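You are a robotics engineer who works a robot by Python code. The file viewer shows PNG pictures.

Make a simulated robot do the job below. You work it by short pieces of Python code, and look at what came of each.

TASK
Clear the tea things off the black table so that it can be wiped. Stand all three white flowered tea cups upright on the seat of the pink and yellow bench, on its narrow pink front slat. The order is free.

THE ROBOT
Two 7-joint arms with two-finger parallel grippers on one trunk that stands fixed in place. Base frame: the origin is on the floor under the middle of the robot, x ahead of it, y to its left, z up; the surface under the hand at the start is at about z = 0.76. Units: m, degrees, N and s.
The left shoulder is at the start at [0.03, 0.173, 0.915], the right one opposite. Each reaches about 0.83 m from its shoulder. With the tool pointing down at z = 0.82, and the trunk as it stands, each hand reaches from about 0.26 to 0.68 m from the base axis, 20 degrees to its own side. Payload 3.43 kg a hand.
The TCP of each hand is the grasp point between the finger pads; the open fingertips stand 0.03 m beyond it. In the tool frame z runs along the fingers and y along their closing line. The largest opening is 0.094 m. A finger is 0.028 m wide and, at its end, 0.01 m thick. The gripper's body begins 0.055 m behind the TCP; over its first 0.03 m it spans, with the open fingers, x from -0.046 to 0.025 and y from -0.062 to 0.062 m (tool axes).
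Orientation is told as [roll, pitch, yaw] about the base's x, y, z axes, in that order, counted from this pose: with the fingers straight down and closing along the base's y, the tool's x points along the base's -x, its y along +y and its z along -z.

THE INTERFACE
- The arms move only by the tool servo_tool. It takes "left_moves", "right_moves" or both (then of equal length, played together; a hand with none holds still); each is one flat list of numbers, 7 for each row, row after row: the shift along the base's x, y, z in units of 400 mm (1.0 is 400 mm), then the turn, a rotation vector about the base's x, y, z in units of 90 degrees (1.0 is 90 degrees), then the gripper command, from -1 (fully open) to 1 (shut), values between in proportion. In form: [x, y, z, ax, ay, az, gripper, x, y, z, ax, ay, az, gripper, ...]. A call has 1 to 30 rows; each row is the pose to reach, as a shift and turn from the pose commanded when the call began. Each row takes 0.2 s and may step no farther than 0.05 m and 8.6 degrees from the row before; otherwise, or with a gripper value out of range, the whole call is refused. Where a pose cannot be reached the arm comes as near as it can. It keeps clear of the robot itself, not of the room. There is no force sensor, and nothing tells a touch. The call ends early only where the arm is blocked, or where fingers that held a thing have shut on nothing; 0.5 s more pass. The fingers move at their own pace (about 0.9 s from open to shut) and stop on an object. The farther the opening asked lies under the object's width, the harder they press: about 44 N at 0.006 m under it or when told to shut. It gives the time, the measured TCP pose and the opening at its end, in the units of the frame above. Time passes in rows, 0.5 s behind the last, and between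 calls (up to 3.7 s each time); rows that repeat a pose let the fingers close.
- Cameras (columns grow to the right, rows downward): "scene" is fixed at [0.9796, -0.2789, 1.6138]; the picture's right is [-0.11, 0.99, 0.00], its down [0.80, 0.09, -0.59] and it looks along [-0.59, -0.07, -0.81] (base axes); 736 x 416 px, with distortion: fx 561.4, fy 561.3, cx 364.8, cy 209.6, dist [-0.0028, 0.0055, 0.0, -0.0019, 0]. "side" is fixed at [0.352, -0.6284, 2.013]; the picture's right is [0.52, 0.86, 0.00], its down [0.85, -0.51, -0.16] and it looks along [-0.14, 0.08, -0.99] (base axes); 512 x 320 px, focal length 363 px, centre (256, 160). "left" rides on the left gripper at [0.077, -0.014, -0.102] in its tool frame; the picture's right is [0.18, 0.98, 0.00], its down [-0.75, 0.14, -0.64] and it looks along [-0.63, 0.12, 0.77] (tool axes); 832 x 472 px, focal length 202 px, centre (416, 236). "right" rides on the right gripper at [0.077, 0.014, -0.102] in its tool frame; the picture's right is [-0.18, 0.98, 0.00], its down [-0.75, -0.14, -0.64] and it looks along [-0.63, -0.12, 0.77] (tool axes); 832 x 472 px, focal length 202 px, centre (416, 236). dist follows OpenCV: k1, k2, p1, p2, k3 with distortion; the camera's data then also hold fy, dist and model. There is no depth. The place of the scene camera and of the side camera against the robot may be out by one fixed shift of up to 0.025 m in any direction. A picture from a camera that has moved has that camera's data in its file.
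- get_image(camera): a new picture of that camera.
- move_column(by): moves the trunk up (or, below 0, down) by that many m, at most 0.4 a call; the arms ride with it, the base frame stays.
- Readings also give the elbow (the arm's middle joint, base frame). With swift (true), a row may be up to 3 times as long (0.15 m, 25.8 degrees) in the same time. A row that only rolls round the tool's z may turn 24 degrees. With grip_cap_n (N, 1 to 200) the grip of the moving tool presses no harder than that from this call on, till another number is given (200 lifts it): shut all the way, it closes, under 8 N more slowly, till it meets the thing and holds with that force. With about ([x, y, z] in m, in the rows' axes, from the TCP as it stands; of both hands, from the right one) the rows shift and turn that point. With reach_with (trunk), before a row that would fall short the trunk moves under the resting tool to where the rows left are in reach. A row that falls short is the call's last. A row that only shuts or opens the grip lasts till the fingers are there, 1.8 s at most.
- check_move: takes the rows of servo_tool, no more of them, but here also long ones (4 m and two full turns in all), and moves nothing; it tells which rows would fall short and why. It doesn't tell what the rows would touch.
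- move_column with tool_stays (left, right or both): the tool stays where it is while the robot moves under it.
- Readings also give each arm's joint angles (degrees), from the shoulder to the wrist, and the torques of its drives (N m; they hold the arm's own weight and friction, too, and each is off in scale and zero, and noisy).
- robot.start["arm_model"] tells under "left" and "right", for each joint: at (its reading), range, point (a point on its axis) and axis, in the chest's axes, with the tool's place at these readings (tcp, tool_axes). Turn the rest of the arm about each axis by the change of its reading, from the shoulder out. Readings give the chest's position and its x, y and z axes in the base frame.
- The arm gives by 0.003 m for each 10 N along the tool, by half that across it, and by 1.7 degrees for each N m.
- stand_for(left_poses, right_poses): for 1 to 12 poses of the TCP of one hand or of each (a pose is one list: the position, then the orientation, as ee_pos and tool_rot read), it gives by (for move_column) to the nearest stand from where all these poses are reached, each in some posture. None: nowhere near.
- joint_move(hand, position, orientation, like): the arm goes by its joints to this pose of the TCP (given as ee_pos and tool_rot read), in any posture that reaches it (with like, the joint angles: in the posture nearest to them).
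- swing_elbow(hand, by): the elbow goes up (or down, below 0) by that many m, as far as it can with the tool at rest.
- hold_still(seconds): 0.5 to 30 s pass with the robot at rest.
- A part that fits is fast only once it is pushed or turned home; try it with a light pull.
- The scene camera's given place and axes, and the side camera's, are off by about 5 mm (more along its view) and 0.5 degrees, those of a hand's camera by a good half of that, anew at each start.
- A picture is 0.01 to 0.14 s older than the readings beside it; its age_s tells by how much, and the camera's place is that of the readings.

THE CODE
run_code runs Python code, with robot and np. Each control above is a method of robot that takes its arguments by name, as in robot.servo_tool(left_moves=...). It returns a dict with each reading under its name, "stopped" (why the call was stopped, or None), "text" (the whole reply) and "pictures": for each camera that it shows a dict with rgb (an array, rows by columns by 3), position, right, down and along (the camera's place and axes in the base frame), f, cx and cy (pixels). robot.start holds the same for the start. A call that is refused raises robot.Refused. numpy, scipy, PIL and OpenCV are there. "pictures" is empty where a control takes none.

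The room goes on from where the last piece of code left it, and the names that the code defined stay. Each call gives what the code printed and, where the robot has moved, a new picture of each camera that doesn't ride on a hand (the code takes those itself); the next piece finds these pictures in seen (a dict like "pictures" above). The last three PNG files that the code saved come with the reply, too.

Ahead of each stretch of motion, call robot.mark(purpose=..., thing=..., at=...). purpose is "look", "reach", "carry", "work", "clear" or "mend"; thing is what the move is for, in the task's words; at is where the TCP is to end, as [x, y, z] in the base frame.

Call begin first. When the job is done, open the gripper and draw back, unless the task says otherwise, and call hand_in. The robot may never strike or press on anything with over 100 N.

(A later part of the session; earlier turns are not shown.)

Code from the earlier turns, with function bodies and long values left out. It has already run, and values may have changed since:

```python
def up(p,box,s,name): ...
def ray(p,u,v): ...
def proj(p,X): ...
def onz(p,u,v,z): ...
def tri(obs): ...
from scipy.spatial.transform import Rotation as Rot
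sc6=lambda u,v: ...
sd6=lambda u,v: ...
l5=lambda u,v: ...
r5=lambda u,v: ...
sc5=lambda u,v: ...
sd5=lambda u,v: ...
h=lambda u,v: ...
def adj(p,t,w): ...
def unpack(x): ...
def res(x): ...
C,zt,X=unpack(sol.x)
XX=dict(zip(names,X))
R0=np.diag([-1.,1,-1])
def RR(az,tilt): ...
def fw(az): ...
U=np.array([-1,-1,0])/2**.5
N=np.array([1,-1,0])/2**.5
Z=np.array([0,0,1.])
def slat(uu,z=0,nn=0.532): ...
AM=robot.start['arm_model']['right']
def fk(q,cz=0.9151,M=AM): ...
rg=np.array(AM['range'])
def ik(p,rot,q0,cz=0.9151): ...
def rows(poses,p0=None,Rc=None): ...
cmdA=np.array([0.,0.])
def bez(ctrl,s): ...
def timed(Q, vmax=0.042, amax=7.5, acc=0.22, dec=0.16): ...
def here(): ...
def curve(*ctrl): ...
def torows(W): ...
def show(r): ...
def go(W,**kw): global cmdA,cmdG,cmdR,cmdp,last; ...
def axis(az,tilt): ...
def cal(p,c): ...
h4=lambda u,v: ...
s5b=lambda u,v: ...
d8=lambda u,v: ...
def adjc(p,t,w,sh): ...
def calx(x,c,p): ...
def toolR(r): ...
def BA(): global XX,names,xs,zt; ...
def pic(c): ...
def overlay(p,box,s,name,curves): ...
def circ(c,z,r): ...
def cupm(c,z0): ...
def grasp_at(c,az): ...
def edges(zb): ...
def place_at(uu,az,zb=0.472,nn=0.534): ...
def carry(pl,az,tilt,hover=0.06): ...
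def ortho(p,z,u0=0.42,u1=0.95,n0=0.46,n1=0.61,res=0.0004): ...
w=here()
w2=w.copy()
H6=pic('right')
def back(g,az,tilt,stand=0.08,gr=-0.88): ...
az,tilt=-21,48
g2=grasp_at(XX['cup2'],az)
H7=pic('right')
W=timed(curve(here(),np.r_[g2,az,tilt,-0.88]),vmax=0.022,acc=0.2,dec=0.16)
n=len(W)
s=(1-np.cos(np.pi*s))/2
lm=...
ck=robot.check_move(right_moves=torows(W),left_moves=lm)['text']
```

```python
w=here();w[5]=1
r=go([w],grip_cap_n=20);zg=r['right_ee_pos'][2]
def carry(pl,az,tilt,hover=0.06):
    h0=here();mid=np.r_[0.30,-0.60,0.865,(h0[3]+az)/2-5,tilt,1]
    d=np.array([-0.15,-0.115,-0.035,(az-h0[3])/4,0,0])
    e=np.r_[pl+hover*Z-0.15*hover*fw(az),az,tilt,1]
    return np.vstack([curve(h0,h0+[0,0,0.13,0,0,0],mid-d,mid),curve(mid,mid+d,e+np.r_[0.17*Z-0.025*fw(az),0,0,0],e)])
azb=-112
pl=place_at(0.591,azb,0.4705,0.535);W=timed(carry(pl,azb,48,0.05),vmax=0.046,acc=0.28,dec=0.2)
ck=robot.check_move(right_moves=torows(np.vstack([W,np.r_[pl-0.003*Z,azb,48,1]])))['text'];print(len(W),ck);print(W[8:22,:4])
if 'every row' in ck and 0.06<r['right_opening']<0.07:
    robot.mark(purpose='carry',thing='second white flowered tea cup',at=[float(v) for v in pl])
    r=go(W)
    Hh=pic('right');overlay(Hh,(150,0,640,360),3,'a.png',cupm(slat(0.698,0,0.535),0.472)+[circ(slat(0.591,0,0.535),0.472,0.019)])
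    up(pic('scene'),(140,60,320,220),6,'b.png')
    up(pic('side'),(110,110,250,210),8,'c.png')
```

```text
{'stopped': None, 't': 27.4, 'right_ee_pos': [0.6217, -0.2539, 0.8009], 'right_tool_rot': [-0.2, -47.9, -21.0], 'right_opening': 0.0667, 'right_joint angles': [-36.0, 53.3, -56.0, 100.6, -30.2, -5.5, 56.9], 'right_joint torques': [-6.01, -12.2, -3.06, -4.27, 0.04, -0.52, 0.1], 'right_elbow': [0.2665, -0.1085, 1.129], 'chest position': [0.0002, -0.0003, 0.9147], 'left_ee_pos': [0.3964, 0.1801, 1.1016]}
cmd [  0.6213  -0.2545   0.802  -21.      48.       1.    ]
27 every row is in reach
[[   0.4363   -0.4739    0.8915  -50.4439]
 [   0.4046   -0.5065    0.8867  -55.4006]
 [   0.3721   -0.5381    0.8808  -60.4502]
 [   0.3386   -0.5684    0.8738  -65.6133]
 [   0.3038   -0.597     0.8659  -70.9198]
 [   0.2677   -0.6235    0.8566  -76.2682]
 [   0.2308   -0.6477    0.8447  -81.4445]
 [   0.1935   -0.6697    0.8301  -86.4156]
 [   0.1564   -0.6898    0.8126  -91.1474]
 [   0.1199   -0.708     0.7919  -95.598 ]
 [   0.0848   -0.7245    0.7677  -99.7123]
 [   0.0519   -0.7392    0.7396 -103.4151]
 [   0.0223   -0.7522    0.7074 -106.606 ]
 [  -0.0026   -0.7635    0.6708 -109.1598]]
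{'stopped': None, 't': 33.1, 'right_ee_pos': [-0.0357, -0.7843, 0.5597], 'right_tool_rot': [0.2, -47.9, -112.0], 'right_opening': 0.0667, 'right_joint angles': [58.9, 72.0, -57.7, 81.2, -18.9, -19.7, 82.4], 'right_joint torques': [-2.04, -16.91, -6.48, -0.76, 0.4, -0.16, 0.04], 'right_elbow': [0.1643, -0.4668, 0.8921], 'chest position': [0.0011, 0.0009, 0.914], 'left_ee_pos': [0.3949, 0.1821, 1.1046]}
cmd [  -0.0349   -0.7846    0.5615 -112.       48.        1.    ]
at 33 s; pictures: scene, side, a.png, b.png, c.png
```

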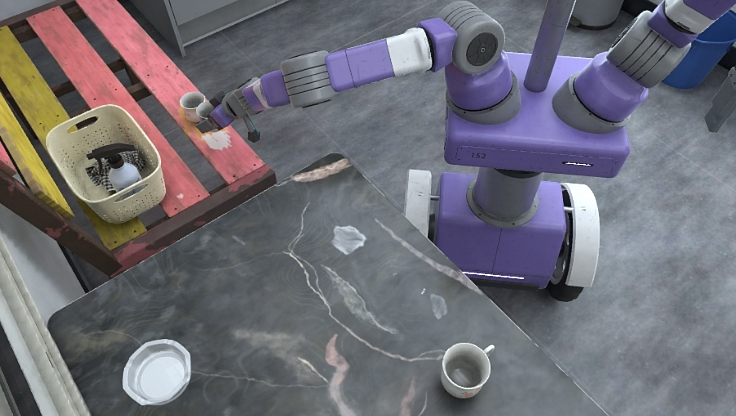

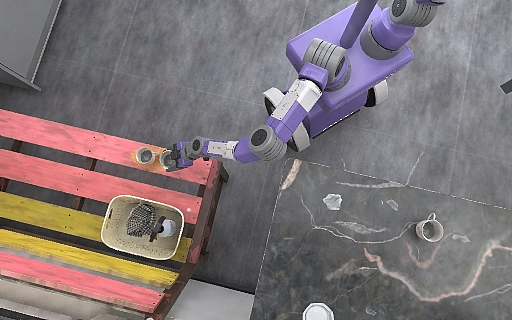

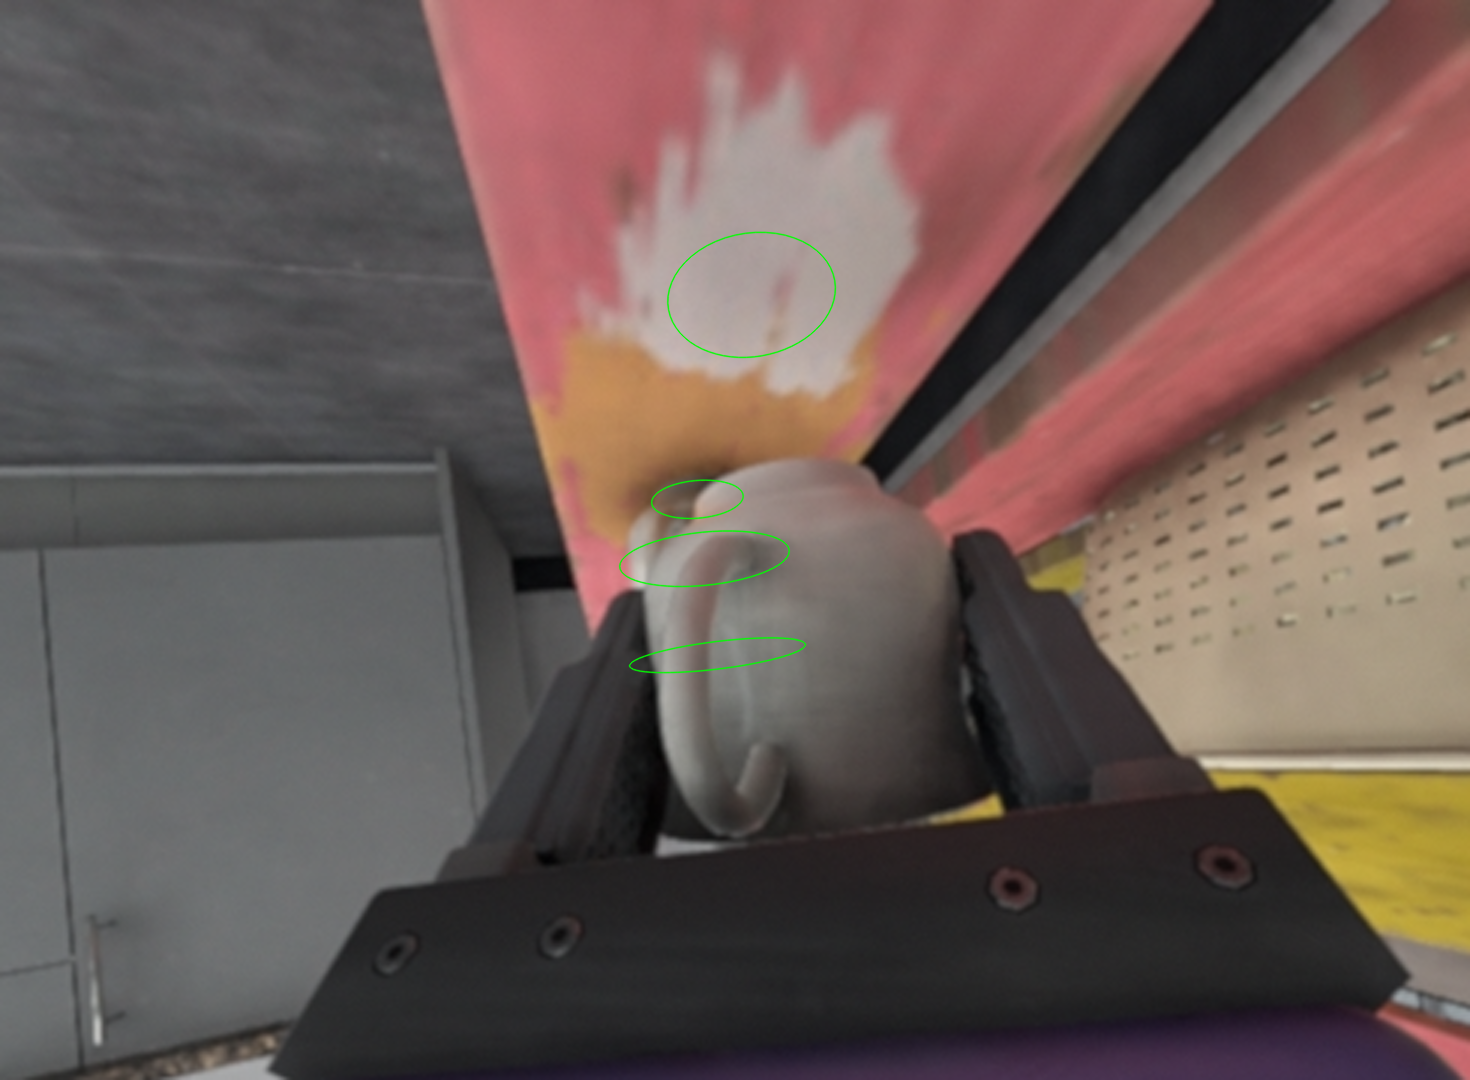

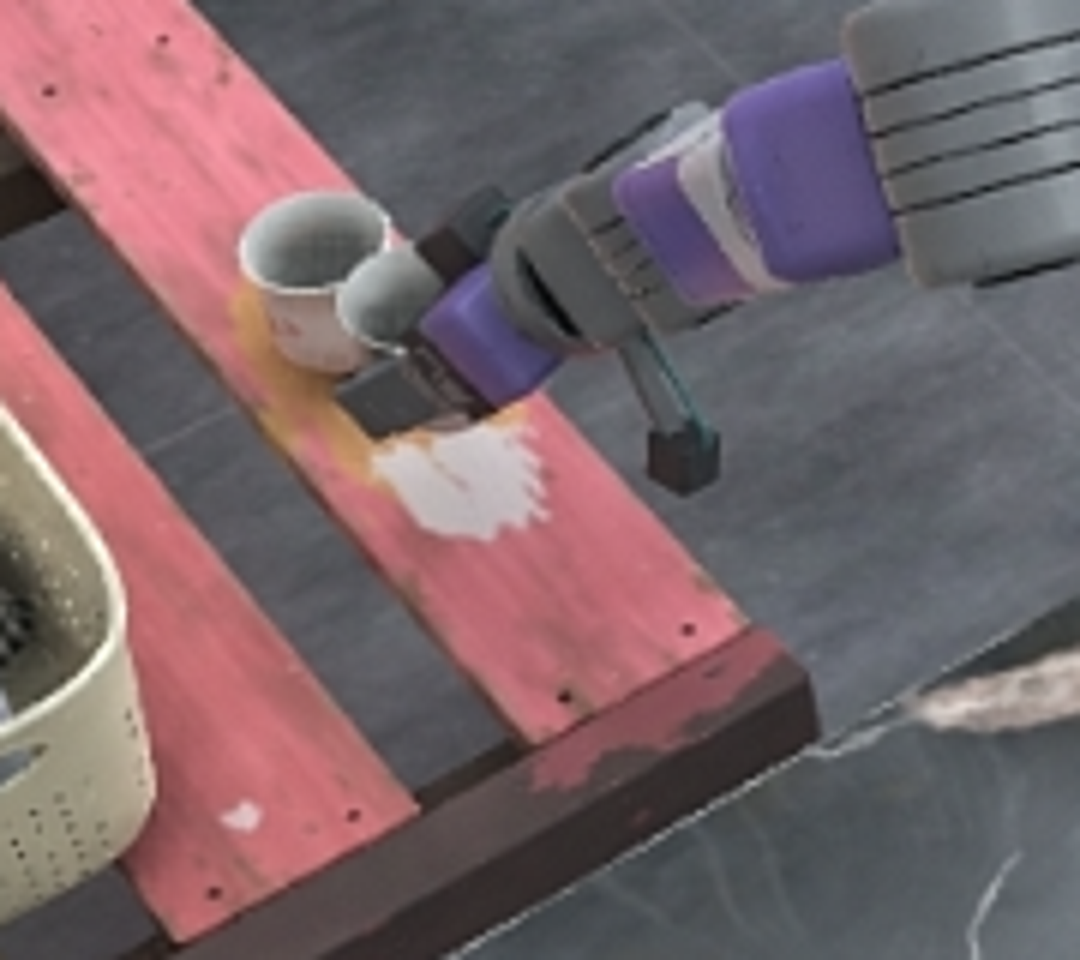

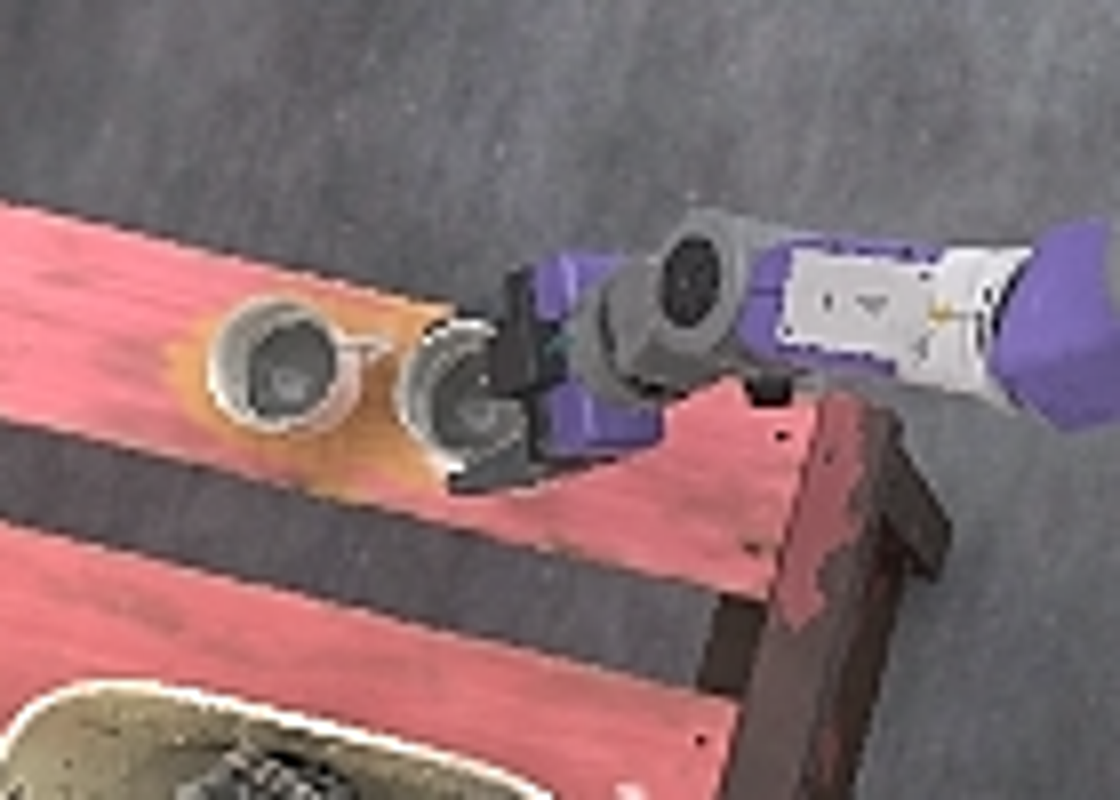

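```python
pl=place_at(0.591,azb,0.4715,0.536)
W=timed(curve(here(),np.r_[pl+0.02*Z,azb,48,1],np.r_[pl,azb,48,1]),vmax=0.02,acc=0.3,dec=0.12)
robot.mark(purpose='carry',thing='second white flowered tea cup',at=[float(v) for v in pl])
r=go(W)
up(pic('right'),(200,0,640,360),3,'a.png')
if r['right_ee_pos'][2]<0.5135 and not r['stopped']:
    w=here();w[5]=-0.88
    robot.mark(purpose='clear',thing='second white flowered tea cup',at=[float(v) for v in pl])
    r=go([w])
    up(pic('right'),(200,0,640,360),3,'b.png')
    up(pic('side'),(110,90,330,210),6,'c.png')
```

```text
{'stopped': None, 't': 34.9, 'right_ee_pos': [-0.0366, -0.7927, 0.5118], 'right_tool_rot': [0.2, -47.9, -112.0], 'right_opening': 0.0667, 'right_joint angles': [62.8, 79.7, -56.9, 71.1, -14.5, -16.8, 82.3], 'right_joint torques': [-1.61, -16.7, -6.04, -0.93, 0.37, -0.04, 0.13], 'right_elbow': [0.1502, -0.4692, 0.8478], 'chest position': [0.0011, 0.0009, 0.9139], 'left_ee_pos': [0.395, 0.1822, 1.1045]}
cmd [  -0.037    -0.7923    0.5125 -112.       48.        1.    ]
{'stopped': None, 't': 35.7, 'right_ee_pos': [-0.0366, -0.7927, 0.5118], 'right_tool_rot': [0.2, -47.9, -112.0], 'right_opening': 0.0887, 'right_joint angles': [62.8, 79.7, -56.9, 71.1, -14.5, -16.8, 82.3], 'right_joint torques': [-1.69, -16.8, -5.59, -0.61, 0.24, -0.07, 0.09], 'right_elbow': [0.1502, -0.4692, 0.8478], 'chest position': [0.0011, 0.001, 0.914], 'left_ee_pos': [0.395, 0.1823, 1.1045]}
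cmd [  -0.037    -0.7923    0.5125 -112.       48.       -0.88  ]
at 36 s; pictures: scene, side, a.png, b.png, c.png
```

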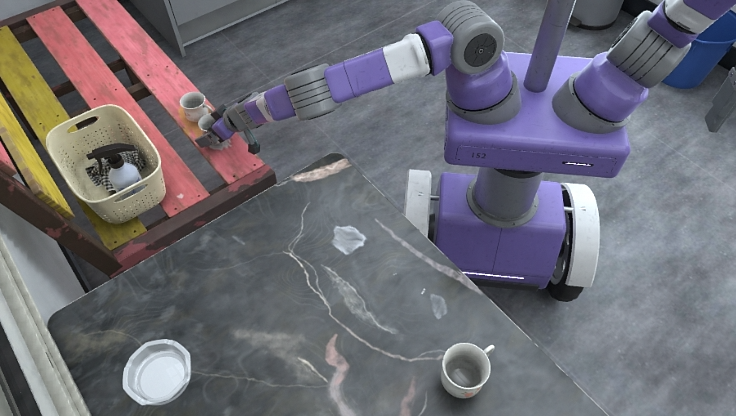

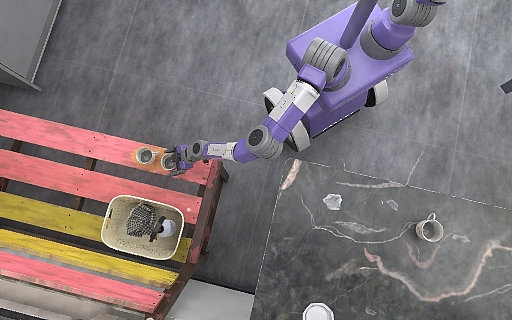

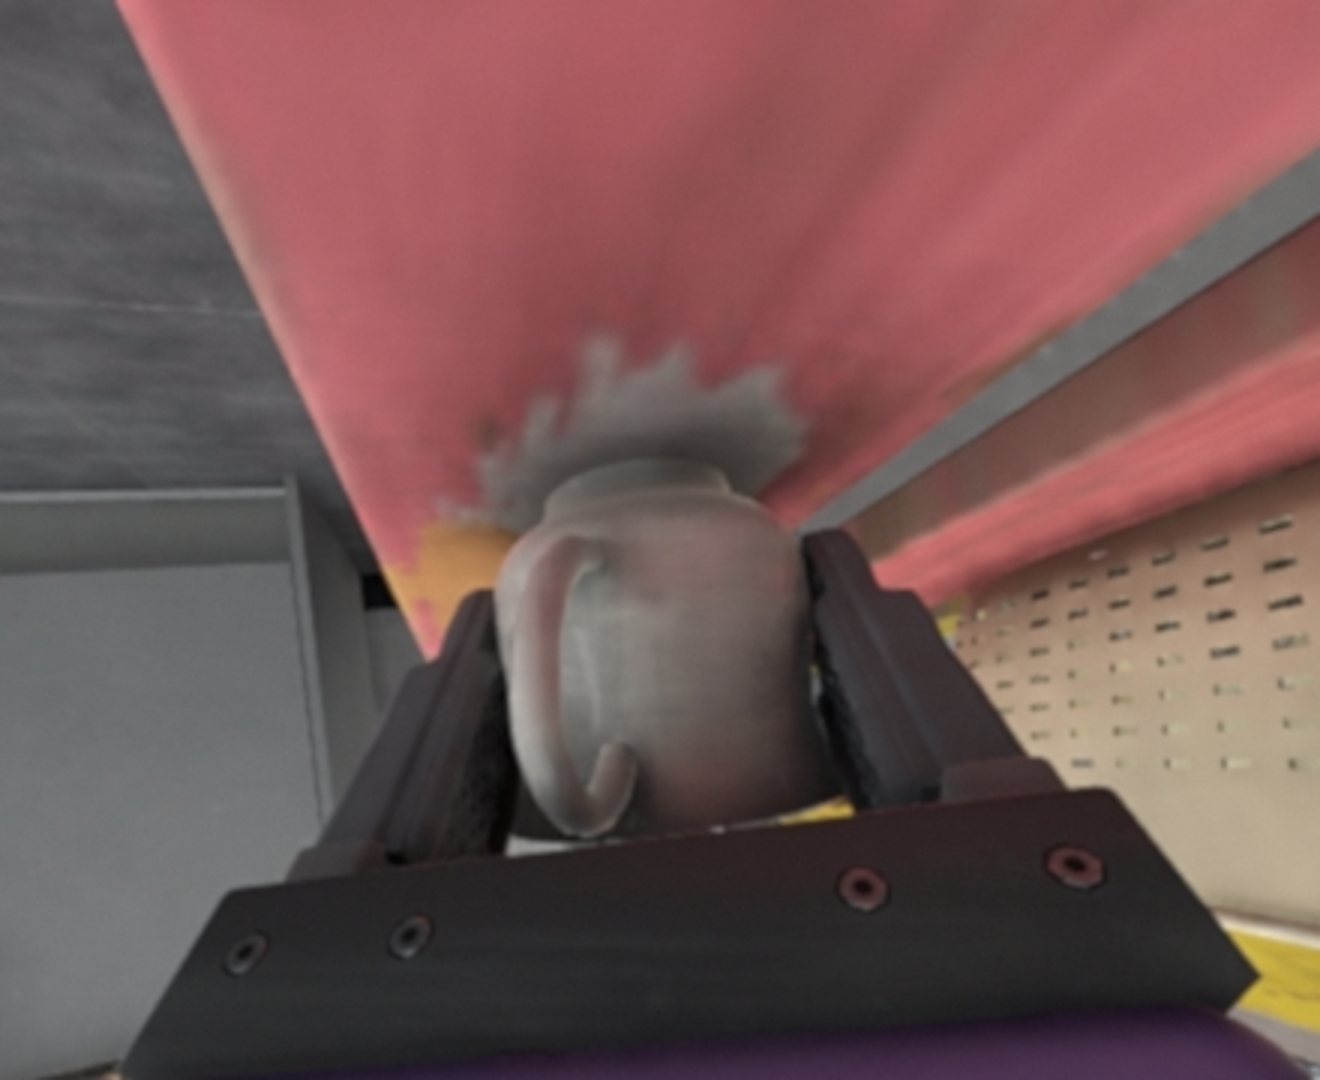

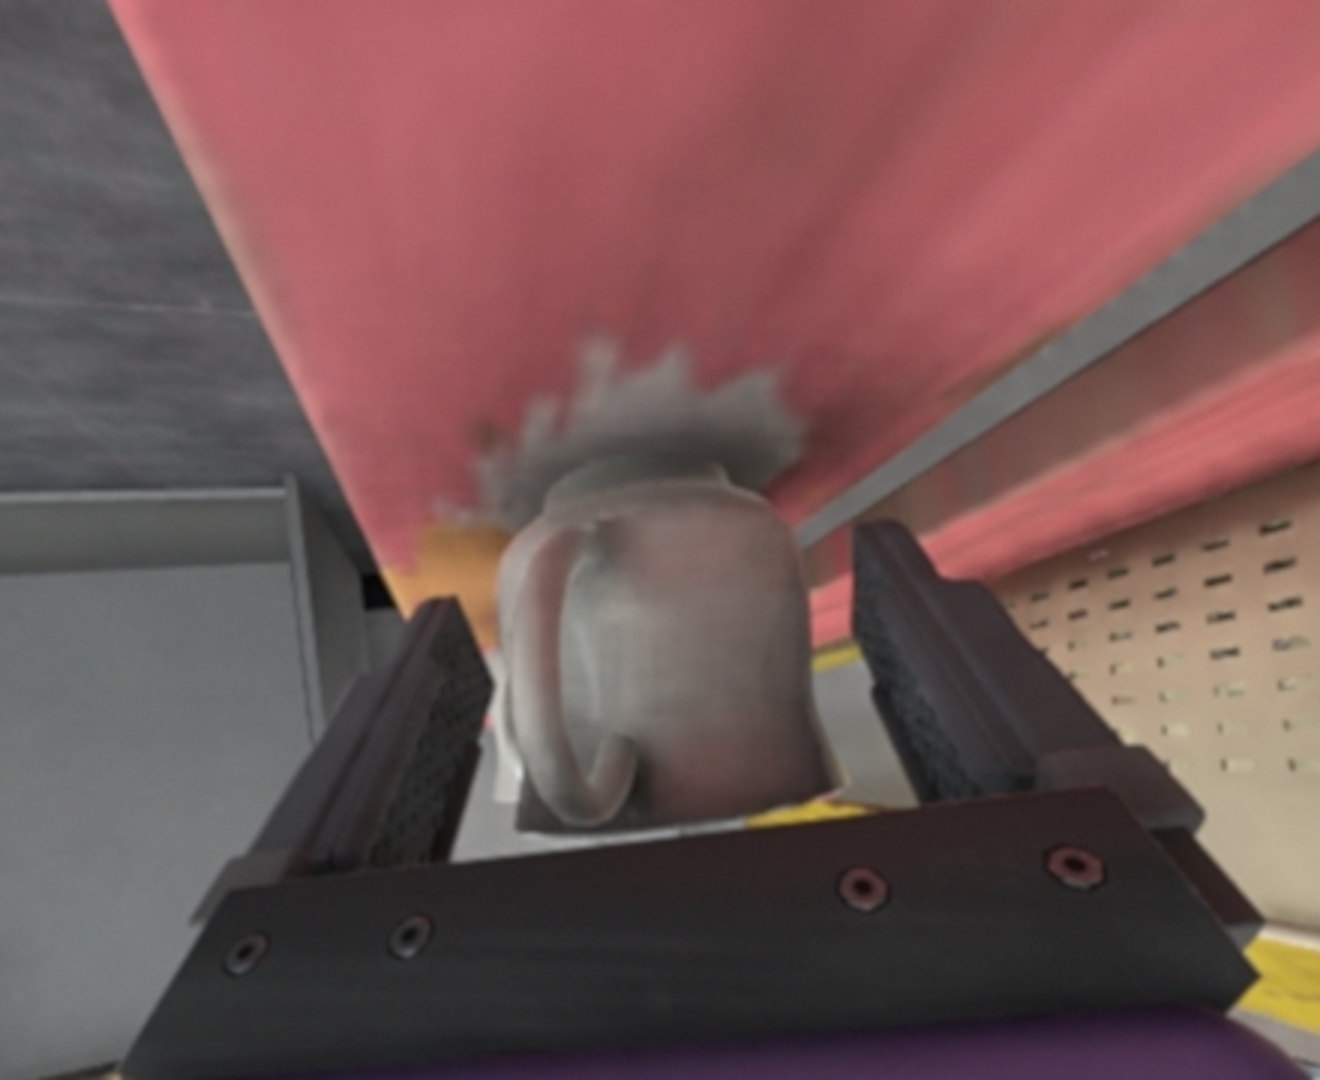

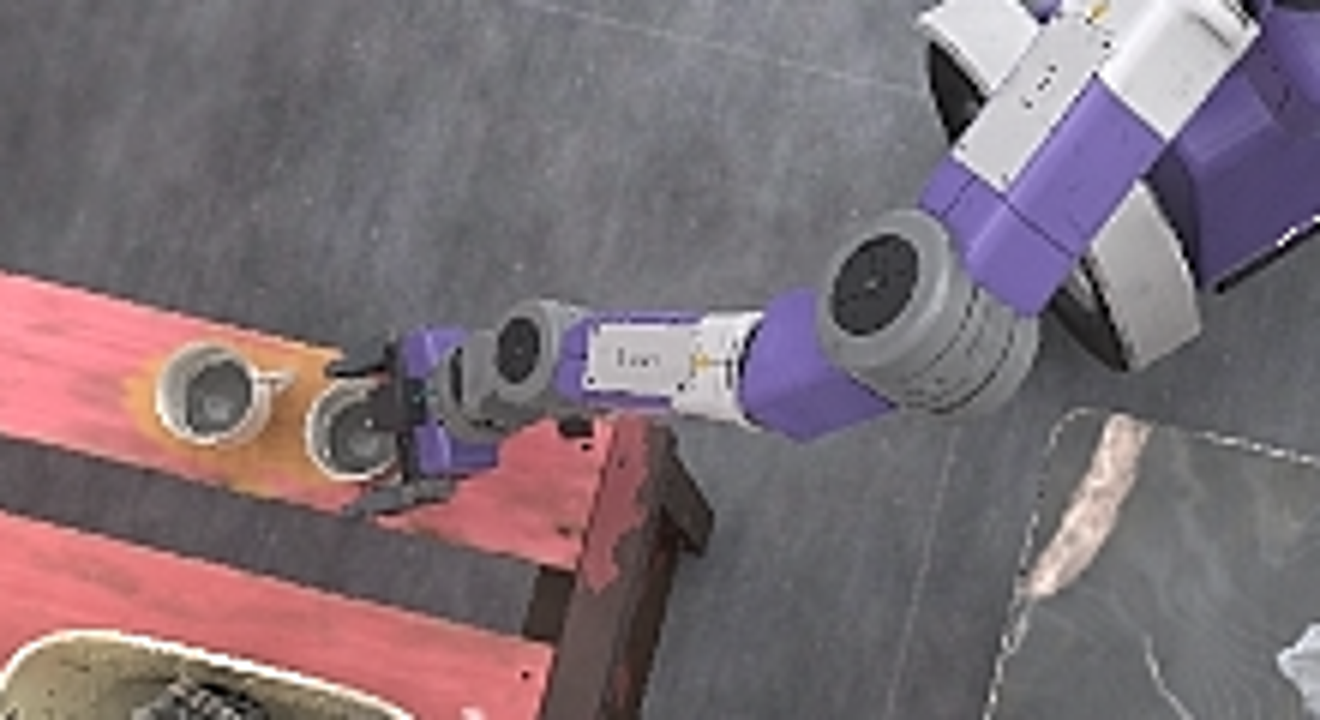

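```python
def jac(q):
    x,R,_=fk(q);J=np.zeros((6,7))
    for i in range(7):
        q2=q.copy();q2[i]+=0.01;x2,R2,_=fk(q2)
        J[:,i]=np.r_[x2-x,Rot.from_matrix(R2@R.T).as_rotvec()]/np.radians(0.01)
    return x,R,J
def sim(q,w0,W,sub=3,k=0,qr=None):
    q=np.array(q,float);out=[]
    for w in W:
        for s in np.arange(1,sub+1)/sub:
            ww=w0+(w-w0)*s;T=RR(ww[3],ww[4]).as_matrix()@R0
            for it in range(2):
                x,R,J=jac(q);e=np.r_[ww[:3]-x,Rot.from_matrix(T@R.T).as_rotvec()]
                Jp=J.T@np.linalg.inv(J@J.T+1e-5*np.eye(6));q=q+np.degrees(Jp@e)
                if k and it==0: q=q+k*(np.eye(7)-Jp@J)@(qr-q)
        w0=w;out.append(q.copy())
    return np.array(out)
_here=here
def with_start(h0,f,*a,**k):
    global here
    here=lambda:np.array(h0,float);
    global cmdA; old=cmdA;cmdA=np.array(h0[3:5],float)
    try: return f(*a,**k)
    finally: here=_here;cmdA=old
hA=np.array([-0.114,-0.867,0.5097,-105,48,-0.88]);WA=timed(with_start(hA,back,g2,-21,48),vmax=0.046,acc=0.25,dec=0.22)
hB=np.r_[g2,-21,48,1];WB=timed(with_start(hB,carry,place_at(0.591,-112,0.4705,0.535),-112,48,0.05),vmax=0.046,acc=0.28,dec=0.2)
for k in [0,0.003,0.01]:
  for qr in [np.array(AM['at']),rg.mean(1)]:
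    print(k,sim([96.9,81.9,-11.9,29.9,-121.6,-1.8,139.3],hA,WA,k=k,qr=qr)[-1].round(0),sim([-36,53.3,-56,100.6,-30.2,-5.5,56.9],hB,WB,k=k,qr=qr)[-1].round(0))
def tabdist(p):
    du=p@U-0.135; dn=0.44-p@N
    return np.linalg.norm([max(du,0),max(dn,0),max(p[2]-0.761,0)])
def armclear(q):
    J=fk(q)[2]
    return min(tabdist(a+(b-a)*s) for a,b in[(J[1],J[3]),(J[3],J[4]),(J[4],J[5])] for s in np.linspace(0,1,8))
for az3,tilt3,azb3 in [(-35,48,-112),(-35,35,-112),(-35,25,-112),(-35,20,-112),(-30,25,-105),(-45,25,-120)]:
    g3=grasp_at(XX['cup3'],az3)
    W=timed(back(g3,az3,tilt3),vmax=0.048,acc=0.28,dec=0.25);W=np.vstack([W,np.r_[g3,az3,tilt3,1]])
    Qs=sim(last['right_joint angles'],here(),W)
    pl3=place_at(0.484,azb3,0.4705,0.536)
    W2=timed(with_start(W[-1],carry,pl3,azb3,tilt3,0.05),vmax=0.046,acc=0.28,dec=0.2);W2=np.vstack([W2,np.r_[pl3,azb3,tilt3,1]])
    Q2=sim(Qs[-1],W[-1],W2)
    print(az3,tilt3,azb3,len(W),Qs[-1].round(0),fk(Qs[-1])[2][3],round(min(map(armclear,Qs)),3),'|',Q2[-1].round(0),fk(Q2[-1])[2][3],round(min(map(armclear,Q2)),3))
print(armclear(np.array(last['right_joint angles'])))
```

```text
0 [ 132.  -40.  121.  113. -135.    5.  157.] [ 60.  71. -55.  81. -15. -19.  77.]
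0 [ 132.  -40.  121.  113. -135.    5.  157.] [ 60.  71. -55.  81. -15. -19.  77.]
0.003 [ 133.  -39.  123.  113. -126.    6.  147.] [ 62.  68. -50.  81.  -7. -18.  64.]
0.003 [ 133.  -39.  123.  113. -125.    6.  145.] [ 62.  68. -50.  81.  -8. -18.  65.]
0.01 [ 138.  -35.  130.  113. -111.   11.  129.] [ 67.  64. -41.  81.   5. -18.  44.]
0.01 [ 138.  -35.  130.  113. -111.   10.  129.] [ 66.  65. -43.  81.   3. -18.  48.]
-35 48 -112 29 [-43.  67. -55.  81. -22.  21.  72.] [ 0.2733 -0.0341  1.0783] 0.124 | [ 43.  84. -63.  91.  -2. -21.  84.] [ 0.244  -0.4078  0.8481] 0.05
-35 35 -112 29 [-33.  61. -43.  71. -14.  34.  56.] [ 0.29   -0.0858  1.0882] 0.124 | [ 59.  64. -38.  88.  -5. -12.  56.] [ 0.1656 -0.4677  0.9311] 0.165
-35 25 -112 29 [-27.  62. -39.  61.  -4.  47.  45.] [ 0.3043 -0.1085  1.0758] 0.124 | [ 72.  58. -22.  83.  22.   0.  15.] [ 0.1082 -0.4859  0.9538] 0.217
-35 20 -112 29 [-19.  60. -25.  55. -14.  55.  48.] [ 0.3147 -0.1403  1.067 ] 0.124 | [ 74.  58. -21.  79.  24.   8.  11.] [ 0.0999 -0.488   0.9527] 0.226
-30 25 -105 29 [-27.  60. -38.  64.  -3.  44.  39.] [ 0.3018 -0.1134  1.0817] 0.124 | [ 78.  56. -14.  84.  26.  -3.  -1.] [ 0.083  -0.4903  0.96  ] 0.233
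-45 25 -120 29 [-27.  65. -41.  56.  -4.  53.  55.] [ 0.3104 -0.1001  1.0608] 0.124 | [ 67.  60. -29.  81.  19.   5.  30.] [ 0.1306 -0.4804  0.9451] 0.201
0.1253246197462778
at 36 s; pictures: none, as the robot has not moved
```

```python
az,tilt=-44,30
def grasp3(c,az): return np.array([c[0],c[1],0.804])-0.011*fw(az)
g3=grasp3(XX['cup3'],az)
h0=here();a0=axis(*cmdA);a=axis(az,tilt);gr=-0.88
mid=np.r_[0.28,-0.545,0.855,-80,36,gr];d=np.array([0.14,0.13,0.075,17,-5,0]);e=np.r_[g3-0.08*a,az,tilt,gr]
Q=np.vstack([curve(h0,h0+np.r_[-0.06*a0+0.10*Z,0,0,0],mid-d,mid),curve(mid,mid+d,e+np.r_[-0.04*a+0.02*Z,0,0,0],e)])
W=timed(Q,vmax=0.0475,acc=0.25,dec=0.23);print(len(W));print(W[:5],W[-5:])
Qs=sim(last['right_joint angles'],here(),W);print([round(armclear(q),3) for q in Qs],Qs[-1].round(0))
ck=robot.check_move(right_moves=torows(W))['text'];print(ck)
if 'every row' in ck and min(map(armclear,Qs))>0.12:
    robot.mark(purpose='reach',thing='third white flowered tea cup',at=[float(v) for v in g3])
    r=go(W)
    overlay(pic('right'),(200,0,640,360),3,'a.png',cupm(XX['cup3'],zt))
    overlay(pic('scene'),(380,180,620,416),5,'b.png',[circ(XX['cup3'],0.824,0.034)])
    up(pic('side'),(110,110,250,210),8,'c.png')
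```

```text
28
[[  -0.0362   -0.7904    0.5187 -111.9901   47.9954   -0.88  ]
 [  -0.033    -0.7851    0.5355 -111.8655   47.9377   -0.88  ]
 [  -0.0251   -0.7759    0.5623 -111.3753   47.7135   -0.88  ]
 [  -0.0097   -0.762     0.5975 -110.1898   47.1812   -0.88  ]
 [   0.0127   -0.7449    0.6346 -108.2689   46.3391   -0.88  ]] [[  0.5781  -0.1758   0.9066 -48.1539  30.314   -0.88  ]
 [  0.6009  -0.1467   0.8995 -46.0952  30.1427  -0.88  ]
 [  0.6175  -0.1277   0.8899 -44.7093  30.0434  -0.88  ]
 [  0.6269  -0.1204   0.8788 -44.0696  30.0038  -0.88  ]
 [  0.629   -0.1206   0.8733 -44.      30.      -0.88  ]]
[np.float64(0.125), np.float64(0.133), np.float64(0.148), np.float64(0.167), np.float64(0.185), np.float64(0.197), np.float64(0.203), np.float64(0.204), np.float64(0.201), np.float64(0.205), np.float64(0.214), np.float64(0.228), np.float64(0.247), np.float64(0.266), np.float64(0.282), np.float64(0.295), np.float64(0.305), np.float64(0.313), np.float64(0.32), np.float64(0.324), np.float64(0.327), np.float64(0.328), np.float64(0.327), np.float64(0.323), np.float64(0.316), np.float64(0.307), np.float64(0.296), np.float64(0.29)] [-40.  57. -47.  67.  -8.  52.  59.]
every row is in reach
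{'stopped': None, 't': 41.7, 'right_ee_pos': [0.6308, -0.1207, 0.8729], 'right_tool_rot': [0.1, -30.2, -44.0], 'right_opening': 0.0887, 'right_joint angles': [-40.2, 57.2, -46.6, 67.1, -8.4, 52.2, 59.6], 'right_joint torques': [-6.42, -15.21, -2.34, -5.14, -0.49, -0.37, 0.06], 'right_elbow': [0.2654, -0.0728, 1.1192], 'chest position': [0.0006, 0.0, 0.9153], 'left_ee_pos': [0.3961, 0.1808, 1.1028]}
cmd [  0.629   -0.1206   0.8733 -44.      30.      -0.88  ]
at 42 s; pictures: scene, side, a.png, b.png, c.png
```

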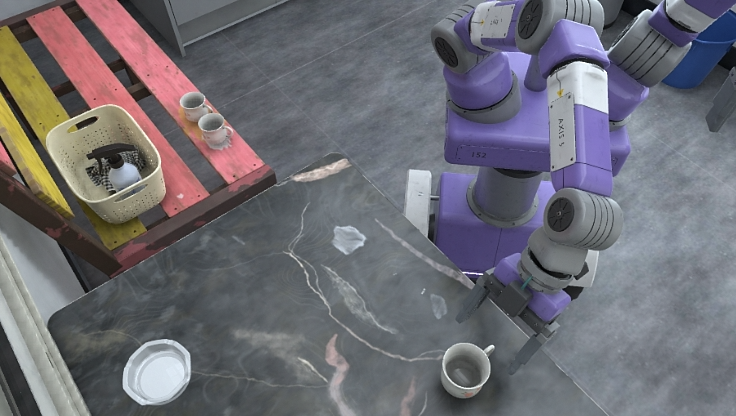

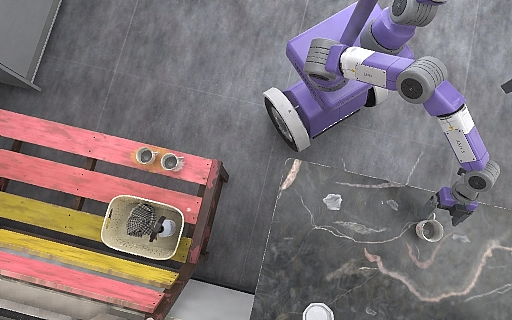

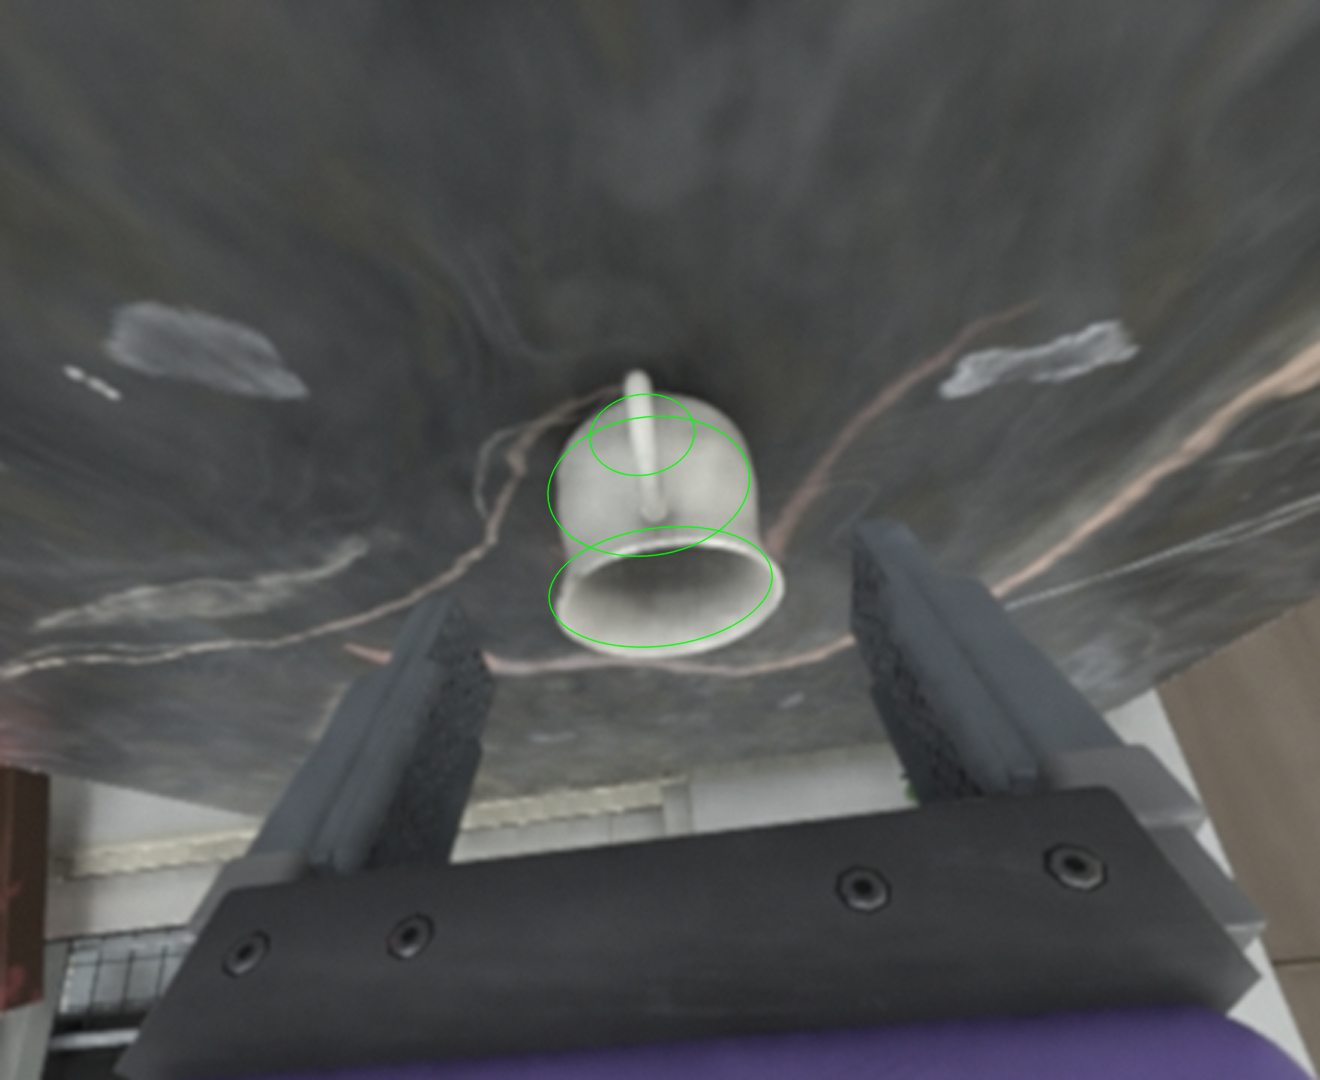

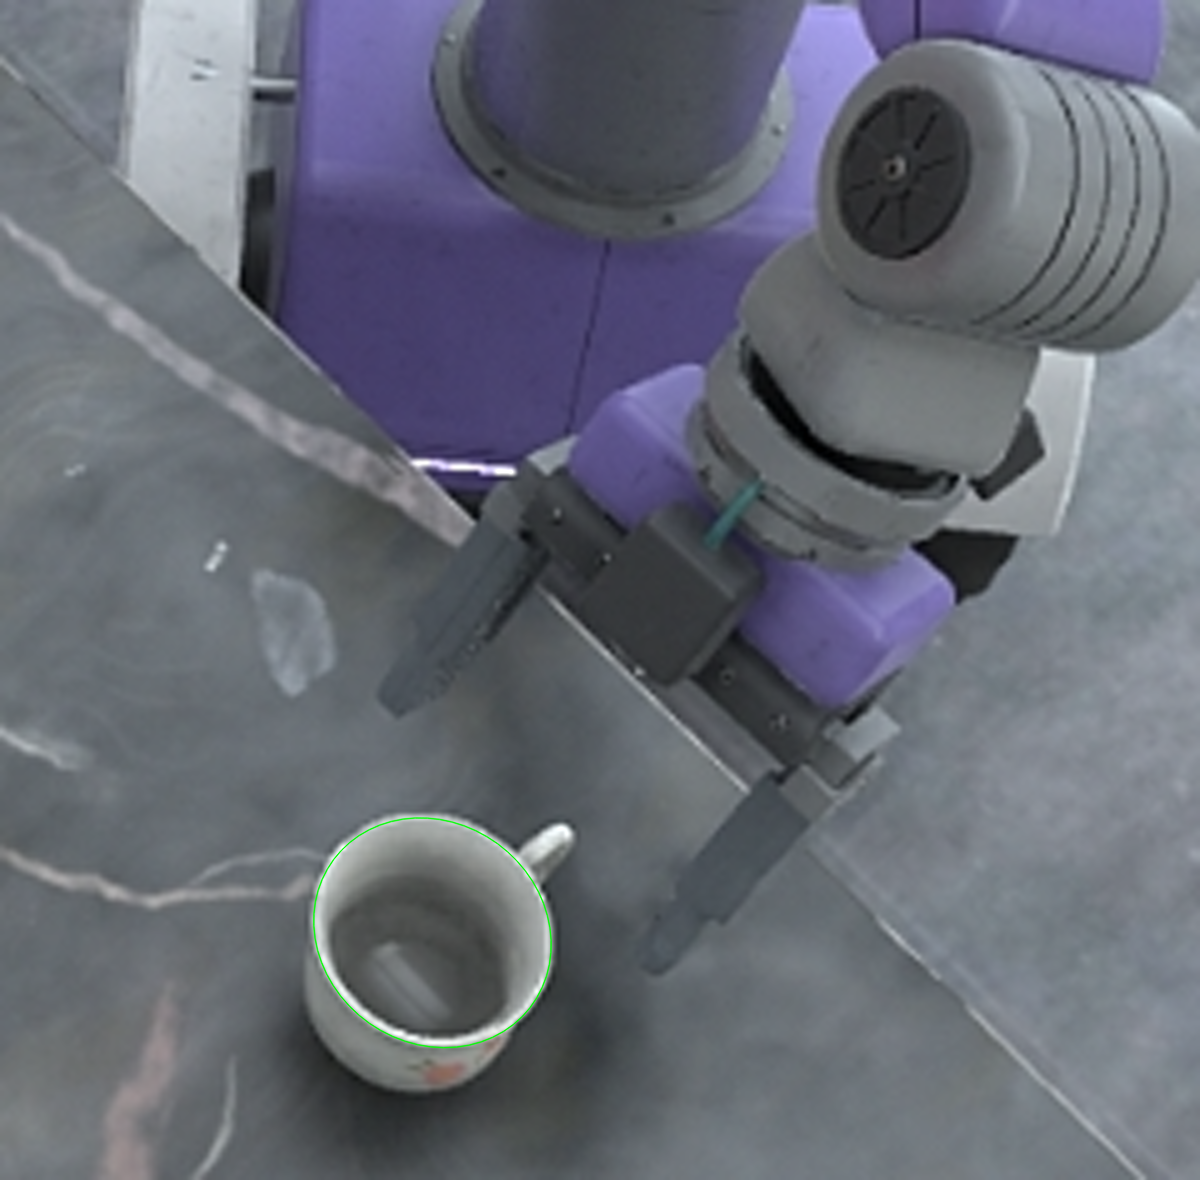

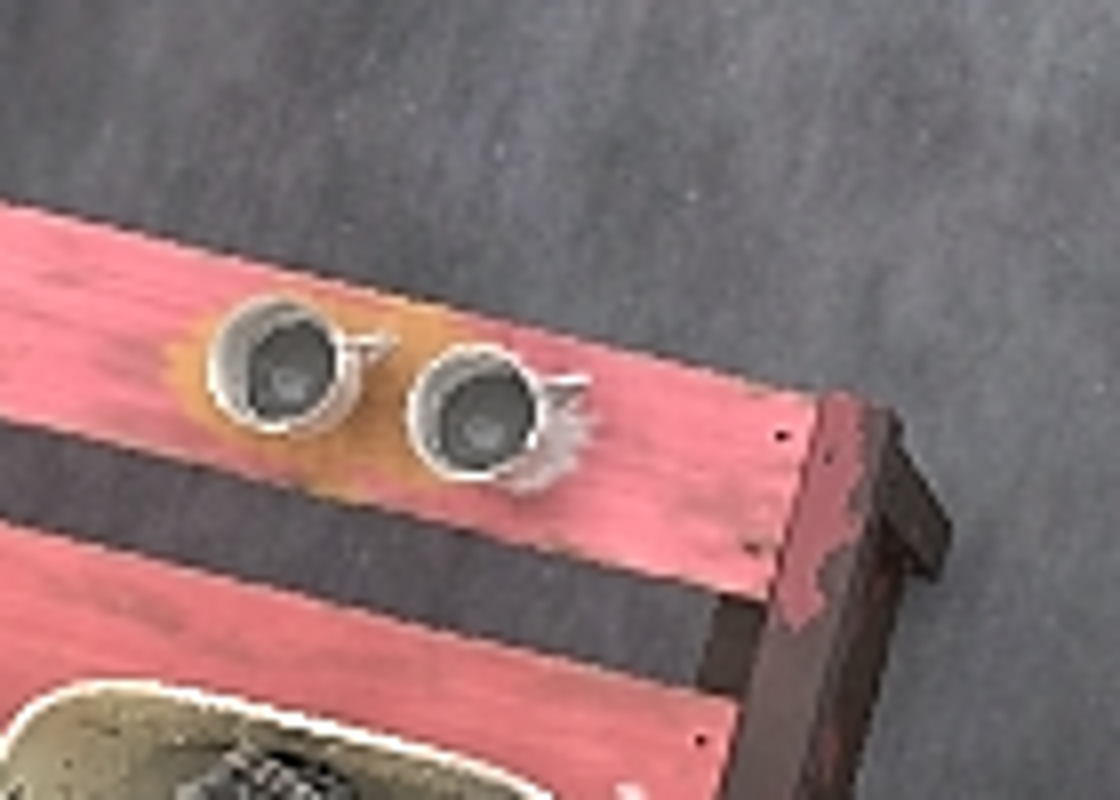

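```python
W=timed(curve(here(),np.r_[g3,az,tilt,-0.88]),vmax=0.024,acc=0.22,dec=0.16)
robot.mark(purpose='reach',thing='third white flowered tea cup',at=[float(v) for v in g3])
r=go(W)
overlay(pic('right'),(200,0,640,360),3,'a.png',cupm(XX['cup3'],zt))
if not r['stopped']:
    w=here();w[5]=1
    r=go([w],grip_cap_n=20);zg=r['right_ee_pos'][2]
    overlay(pic('right'),(200,0,640,360),3,'b.png',cupm(XX['cup3'],zt))
    overlay(pic('scene'),(380,180,620,416),5,'c.png',[circ(XX['cup3'],0.824,0.034)])
azb=-104
pl=slat(0.488,zg-0.290,0.536)-0.011*fw(azb)
h0=here();mid=np.r_[0.33,-0.53,0.87,-76,30,1];d=np.array([-0.13,-0.11,-0.035,-15,0,0]);e=np.r_[pl+0.05*Z-0.006*fw(azb),azb,30,1]
W=timed(np.vstack([curve(h0,h0+[0,0,0.12,0,0,0],mid-d,mid),curve(mid,mid+d,e+np.r_[0.17*Z-0.02*fw(azb),0,0,0],e)]),vmax=0.046,acc=0.28,dec=0.2)
W2=np.vstack([W,np.r_[pl,azb,30,1]])
Qs=sim(last['right_joint angles'],here(),W2);print(len(W),min(map(armclear,Qs)),Qs[-1].round(0));print(W[10:20,:4])
print(robot.check_move(right_moves=torows(W2))['text'])
```

```text
{'stopped': None, 't': 43.8, 'right_ee_pos': [0.6577, -0.1498, 0.804], 'right_tool_rot': [0.1, -30.2, -44.0], 'right_opening': 0.0887, 'right_joint angles': [-32.0, 64.3, -44.3, 63.0, -7.0, 46.0, 58.7], 'right_joint torques': [-6.99, -16.0, -2.3, -5.08, -0.37, -0.23, 0.07], 'right_elbow': [0.2983, -0.0806, 1.0721], 'chest position': [0.0005, 0.0, 0.9153], 'left_ee_pos': [0.3961, 0.1807, 1.1028]}
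cmd [  0.6578  -0.1484   0.804  -44.      30.      -0.88  ]
{'stopped': None, 't': 45.8, 'right_ee_pos': [0.6577, -0.1498, 0.8041], 'right_tool_rot': [0.2, -30.2, -44.0], 'right_opening': 0.0664, 'right_joint angles': [-32.0, 64.3, -44.3, 63.0, -7.0, 46.1, 58.7], 'right_joint torques': [-6.81, -15.76, -2.51, -5.18, -0.4, -0.18, 0.1], 'right_elbow': [0.2983, -0.0806, 1.0721], 'chest position': [0.0005, 0.0, 0.9153], 'left_ee_pos': [0.396, 0.1808, 1.1028]}
cmd [  0.6578  -0.1484   0.804  -44.      30.       1.    ]
27 0.2098978050093161 [ 70.  58. -24.  88. -11. -11.  42.]
[[  0.4172  -0.4447   0.8886 -66.5874]
 [  0.386   -0.4774   0.8831 -69.8306]
 [  0.3538  -0.5088   0.876  -73.3112]
 [  0.3202  -0.5382   0.8672 -77.1243]
 [  0.2852  -0.5649   0.8556 -80.9838]
 [  0.2497  -0.5892   0.8408 -84.7236]
 [  0.2142  -0.6111   0.8227 -88.305 ]
 [  0.1793  -0.6307   0.801  -91.6849]
 [  0.146   -0.6483   0.7755 -94.8109]
 [  0.115   -0.6637   0.7459 -97.6166]]
every row is in reach
at 46 s; pictures: scene, side, a.png, b.png, c.png
```

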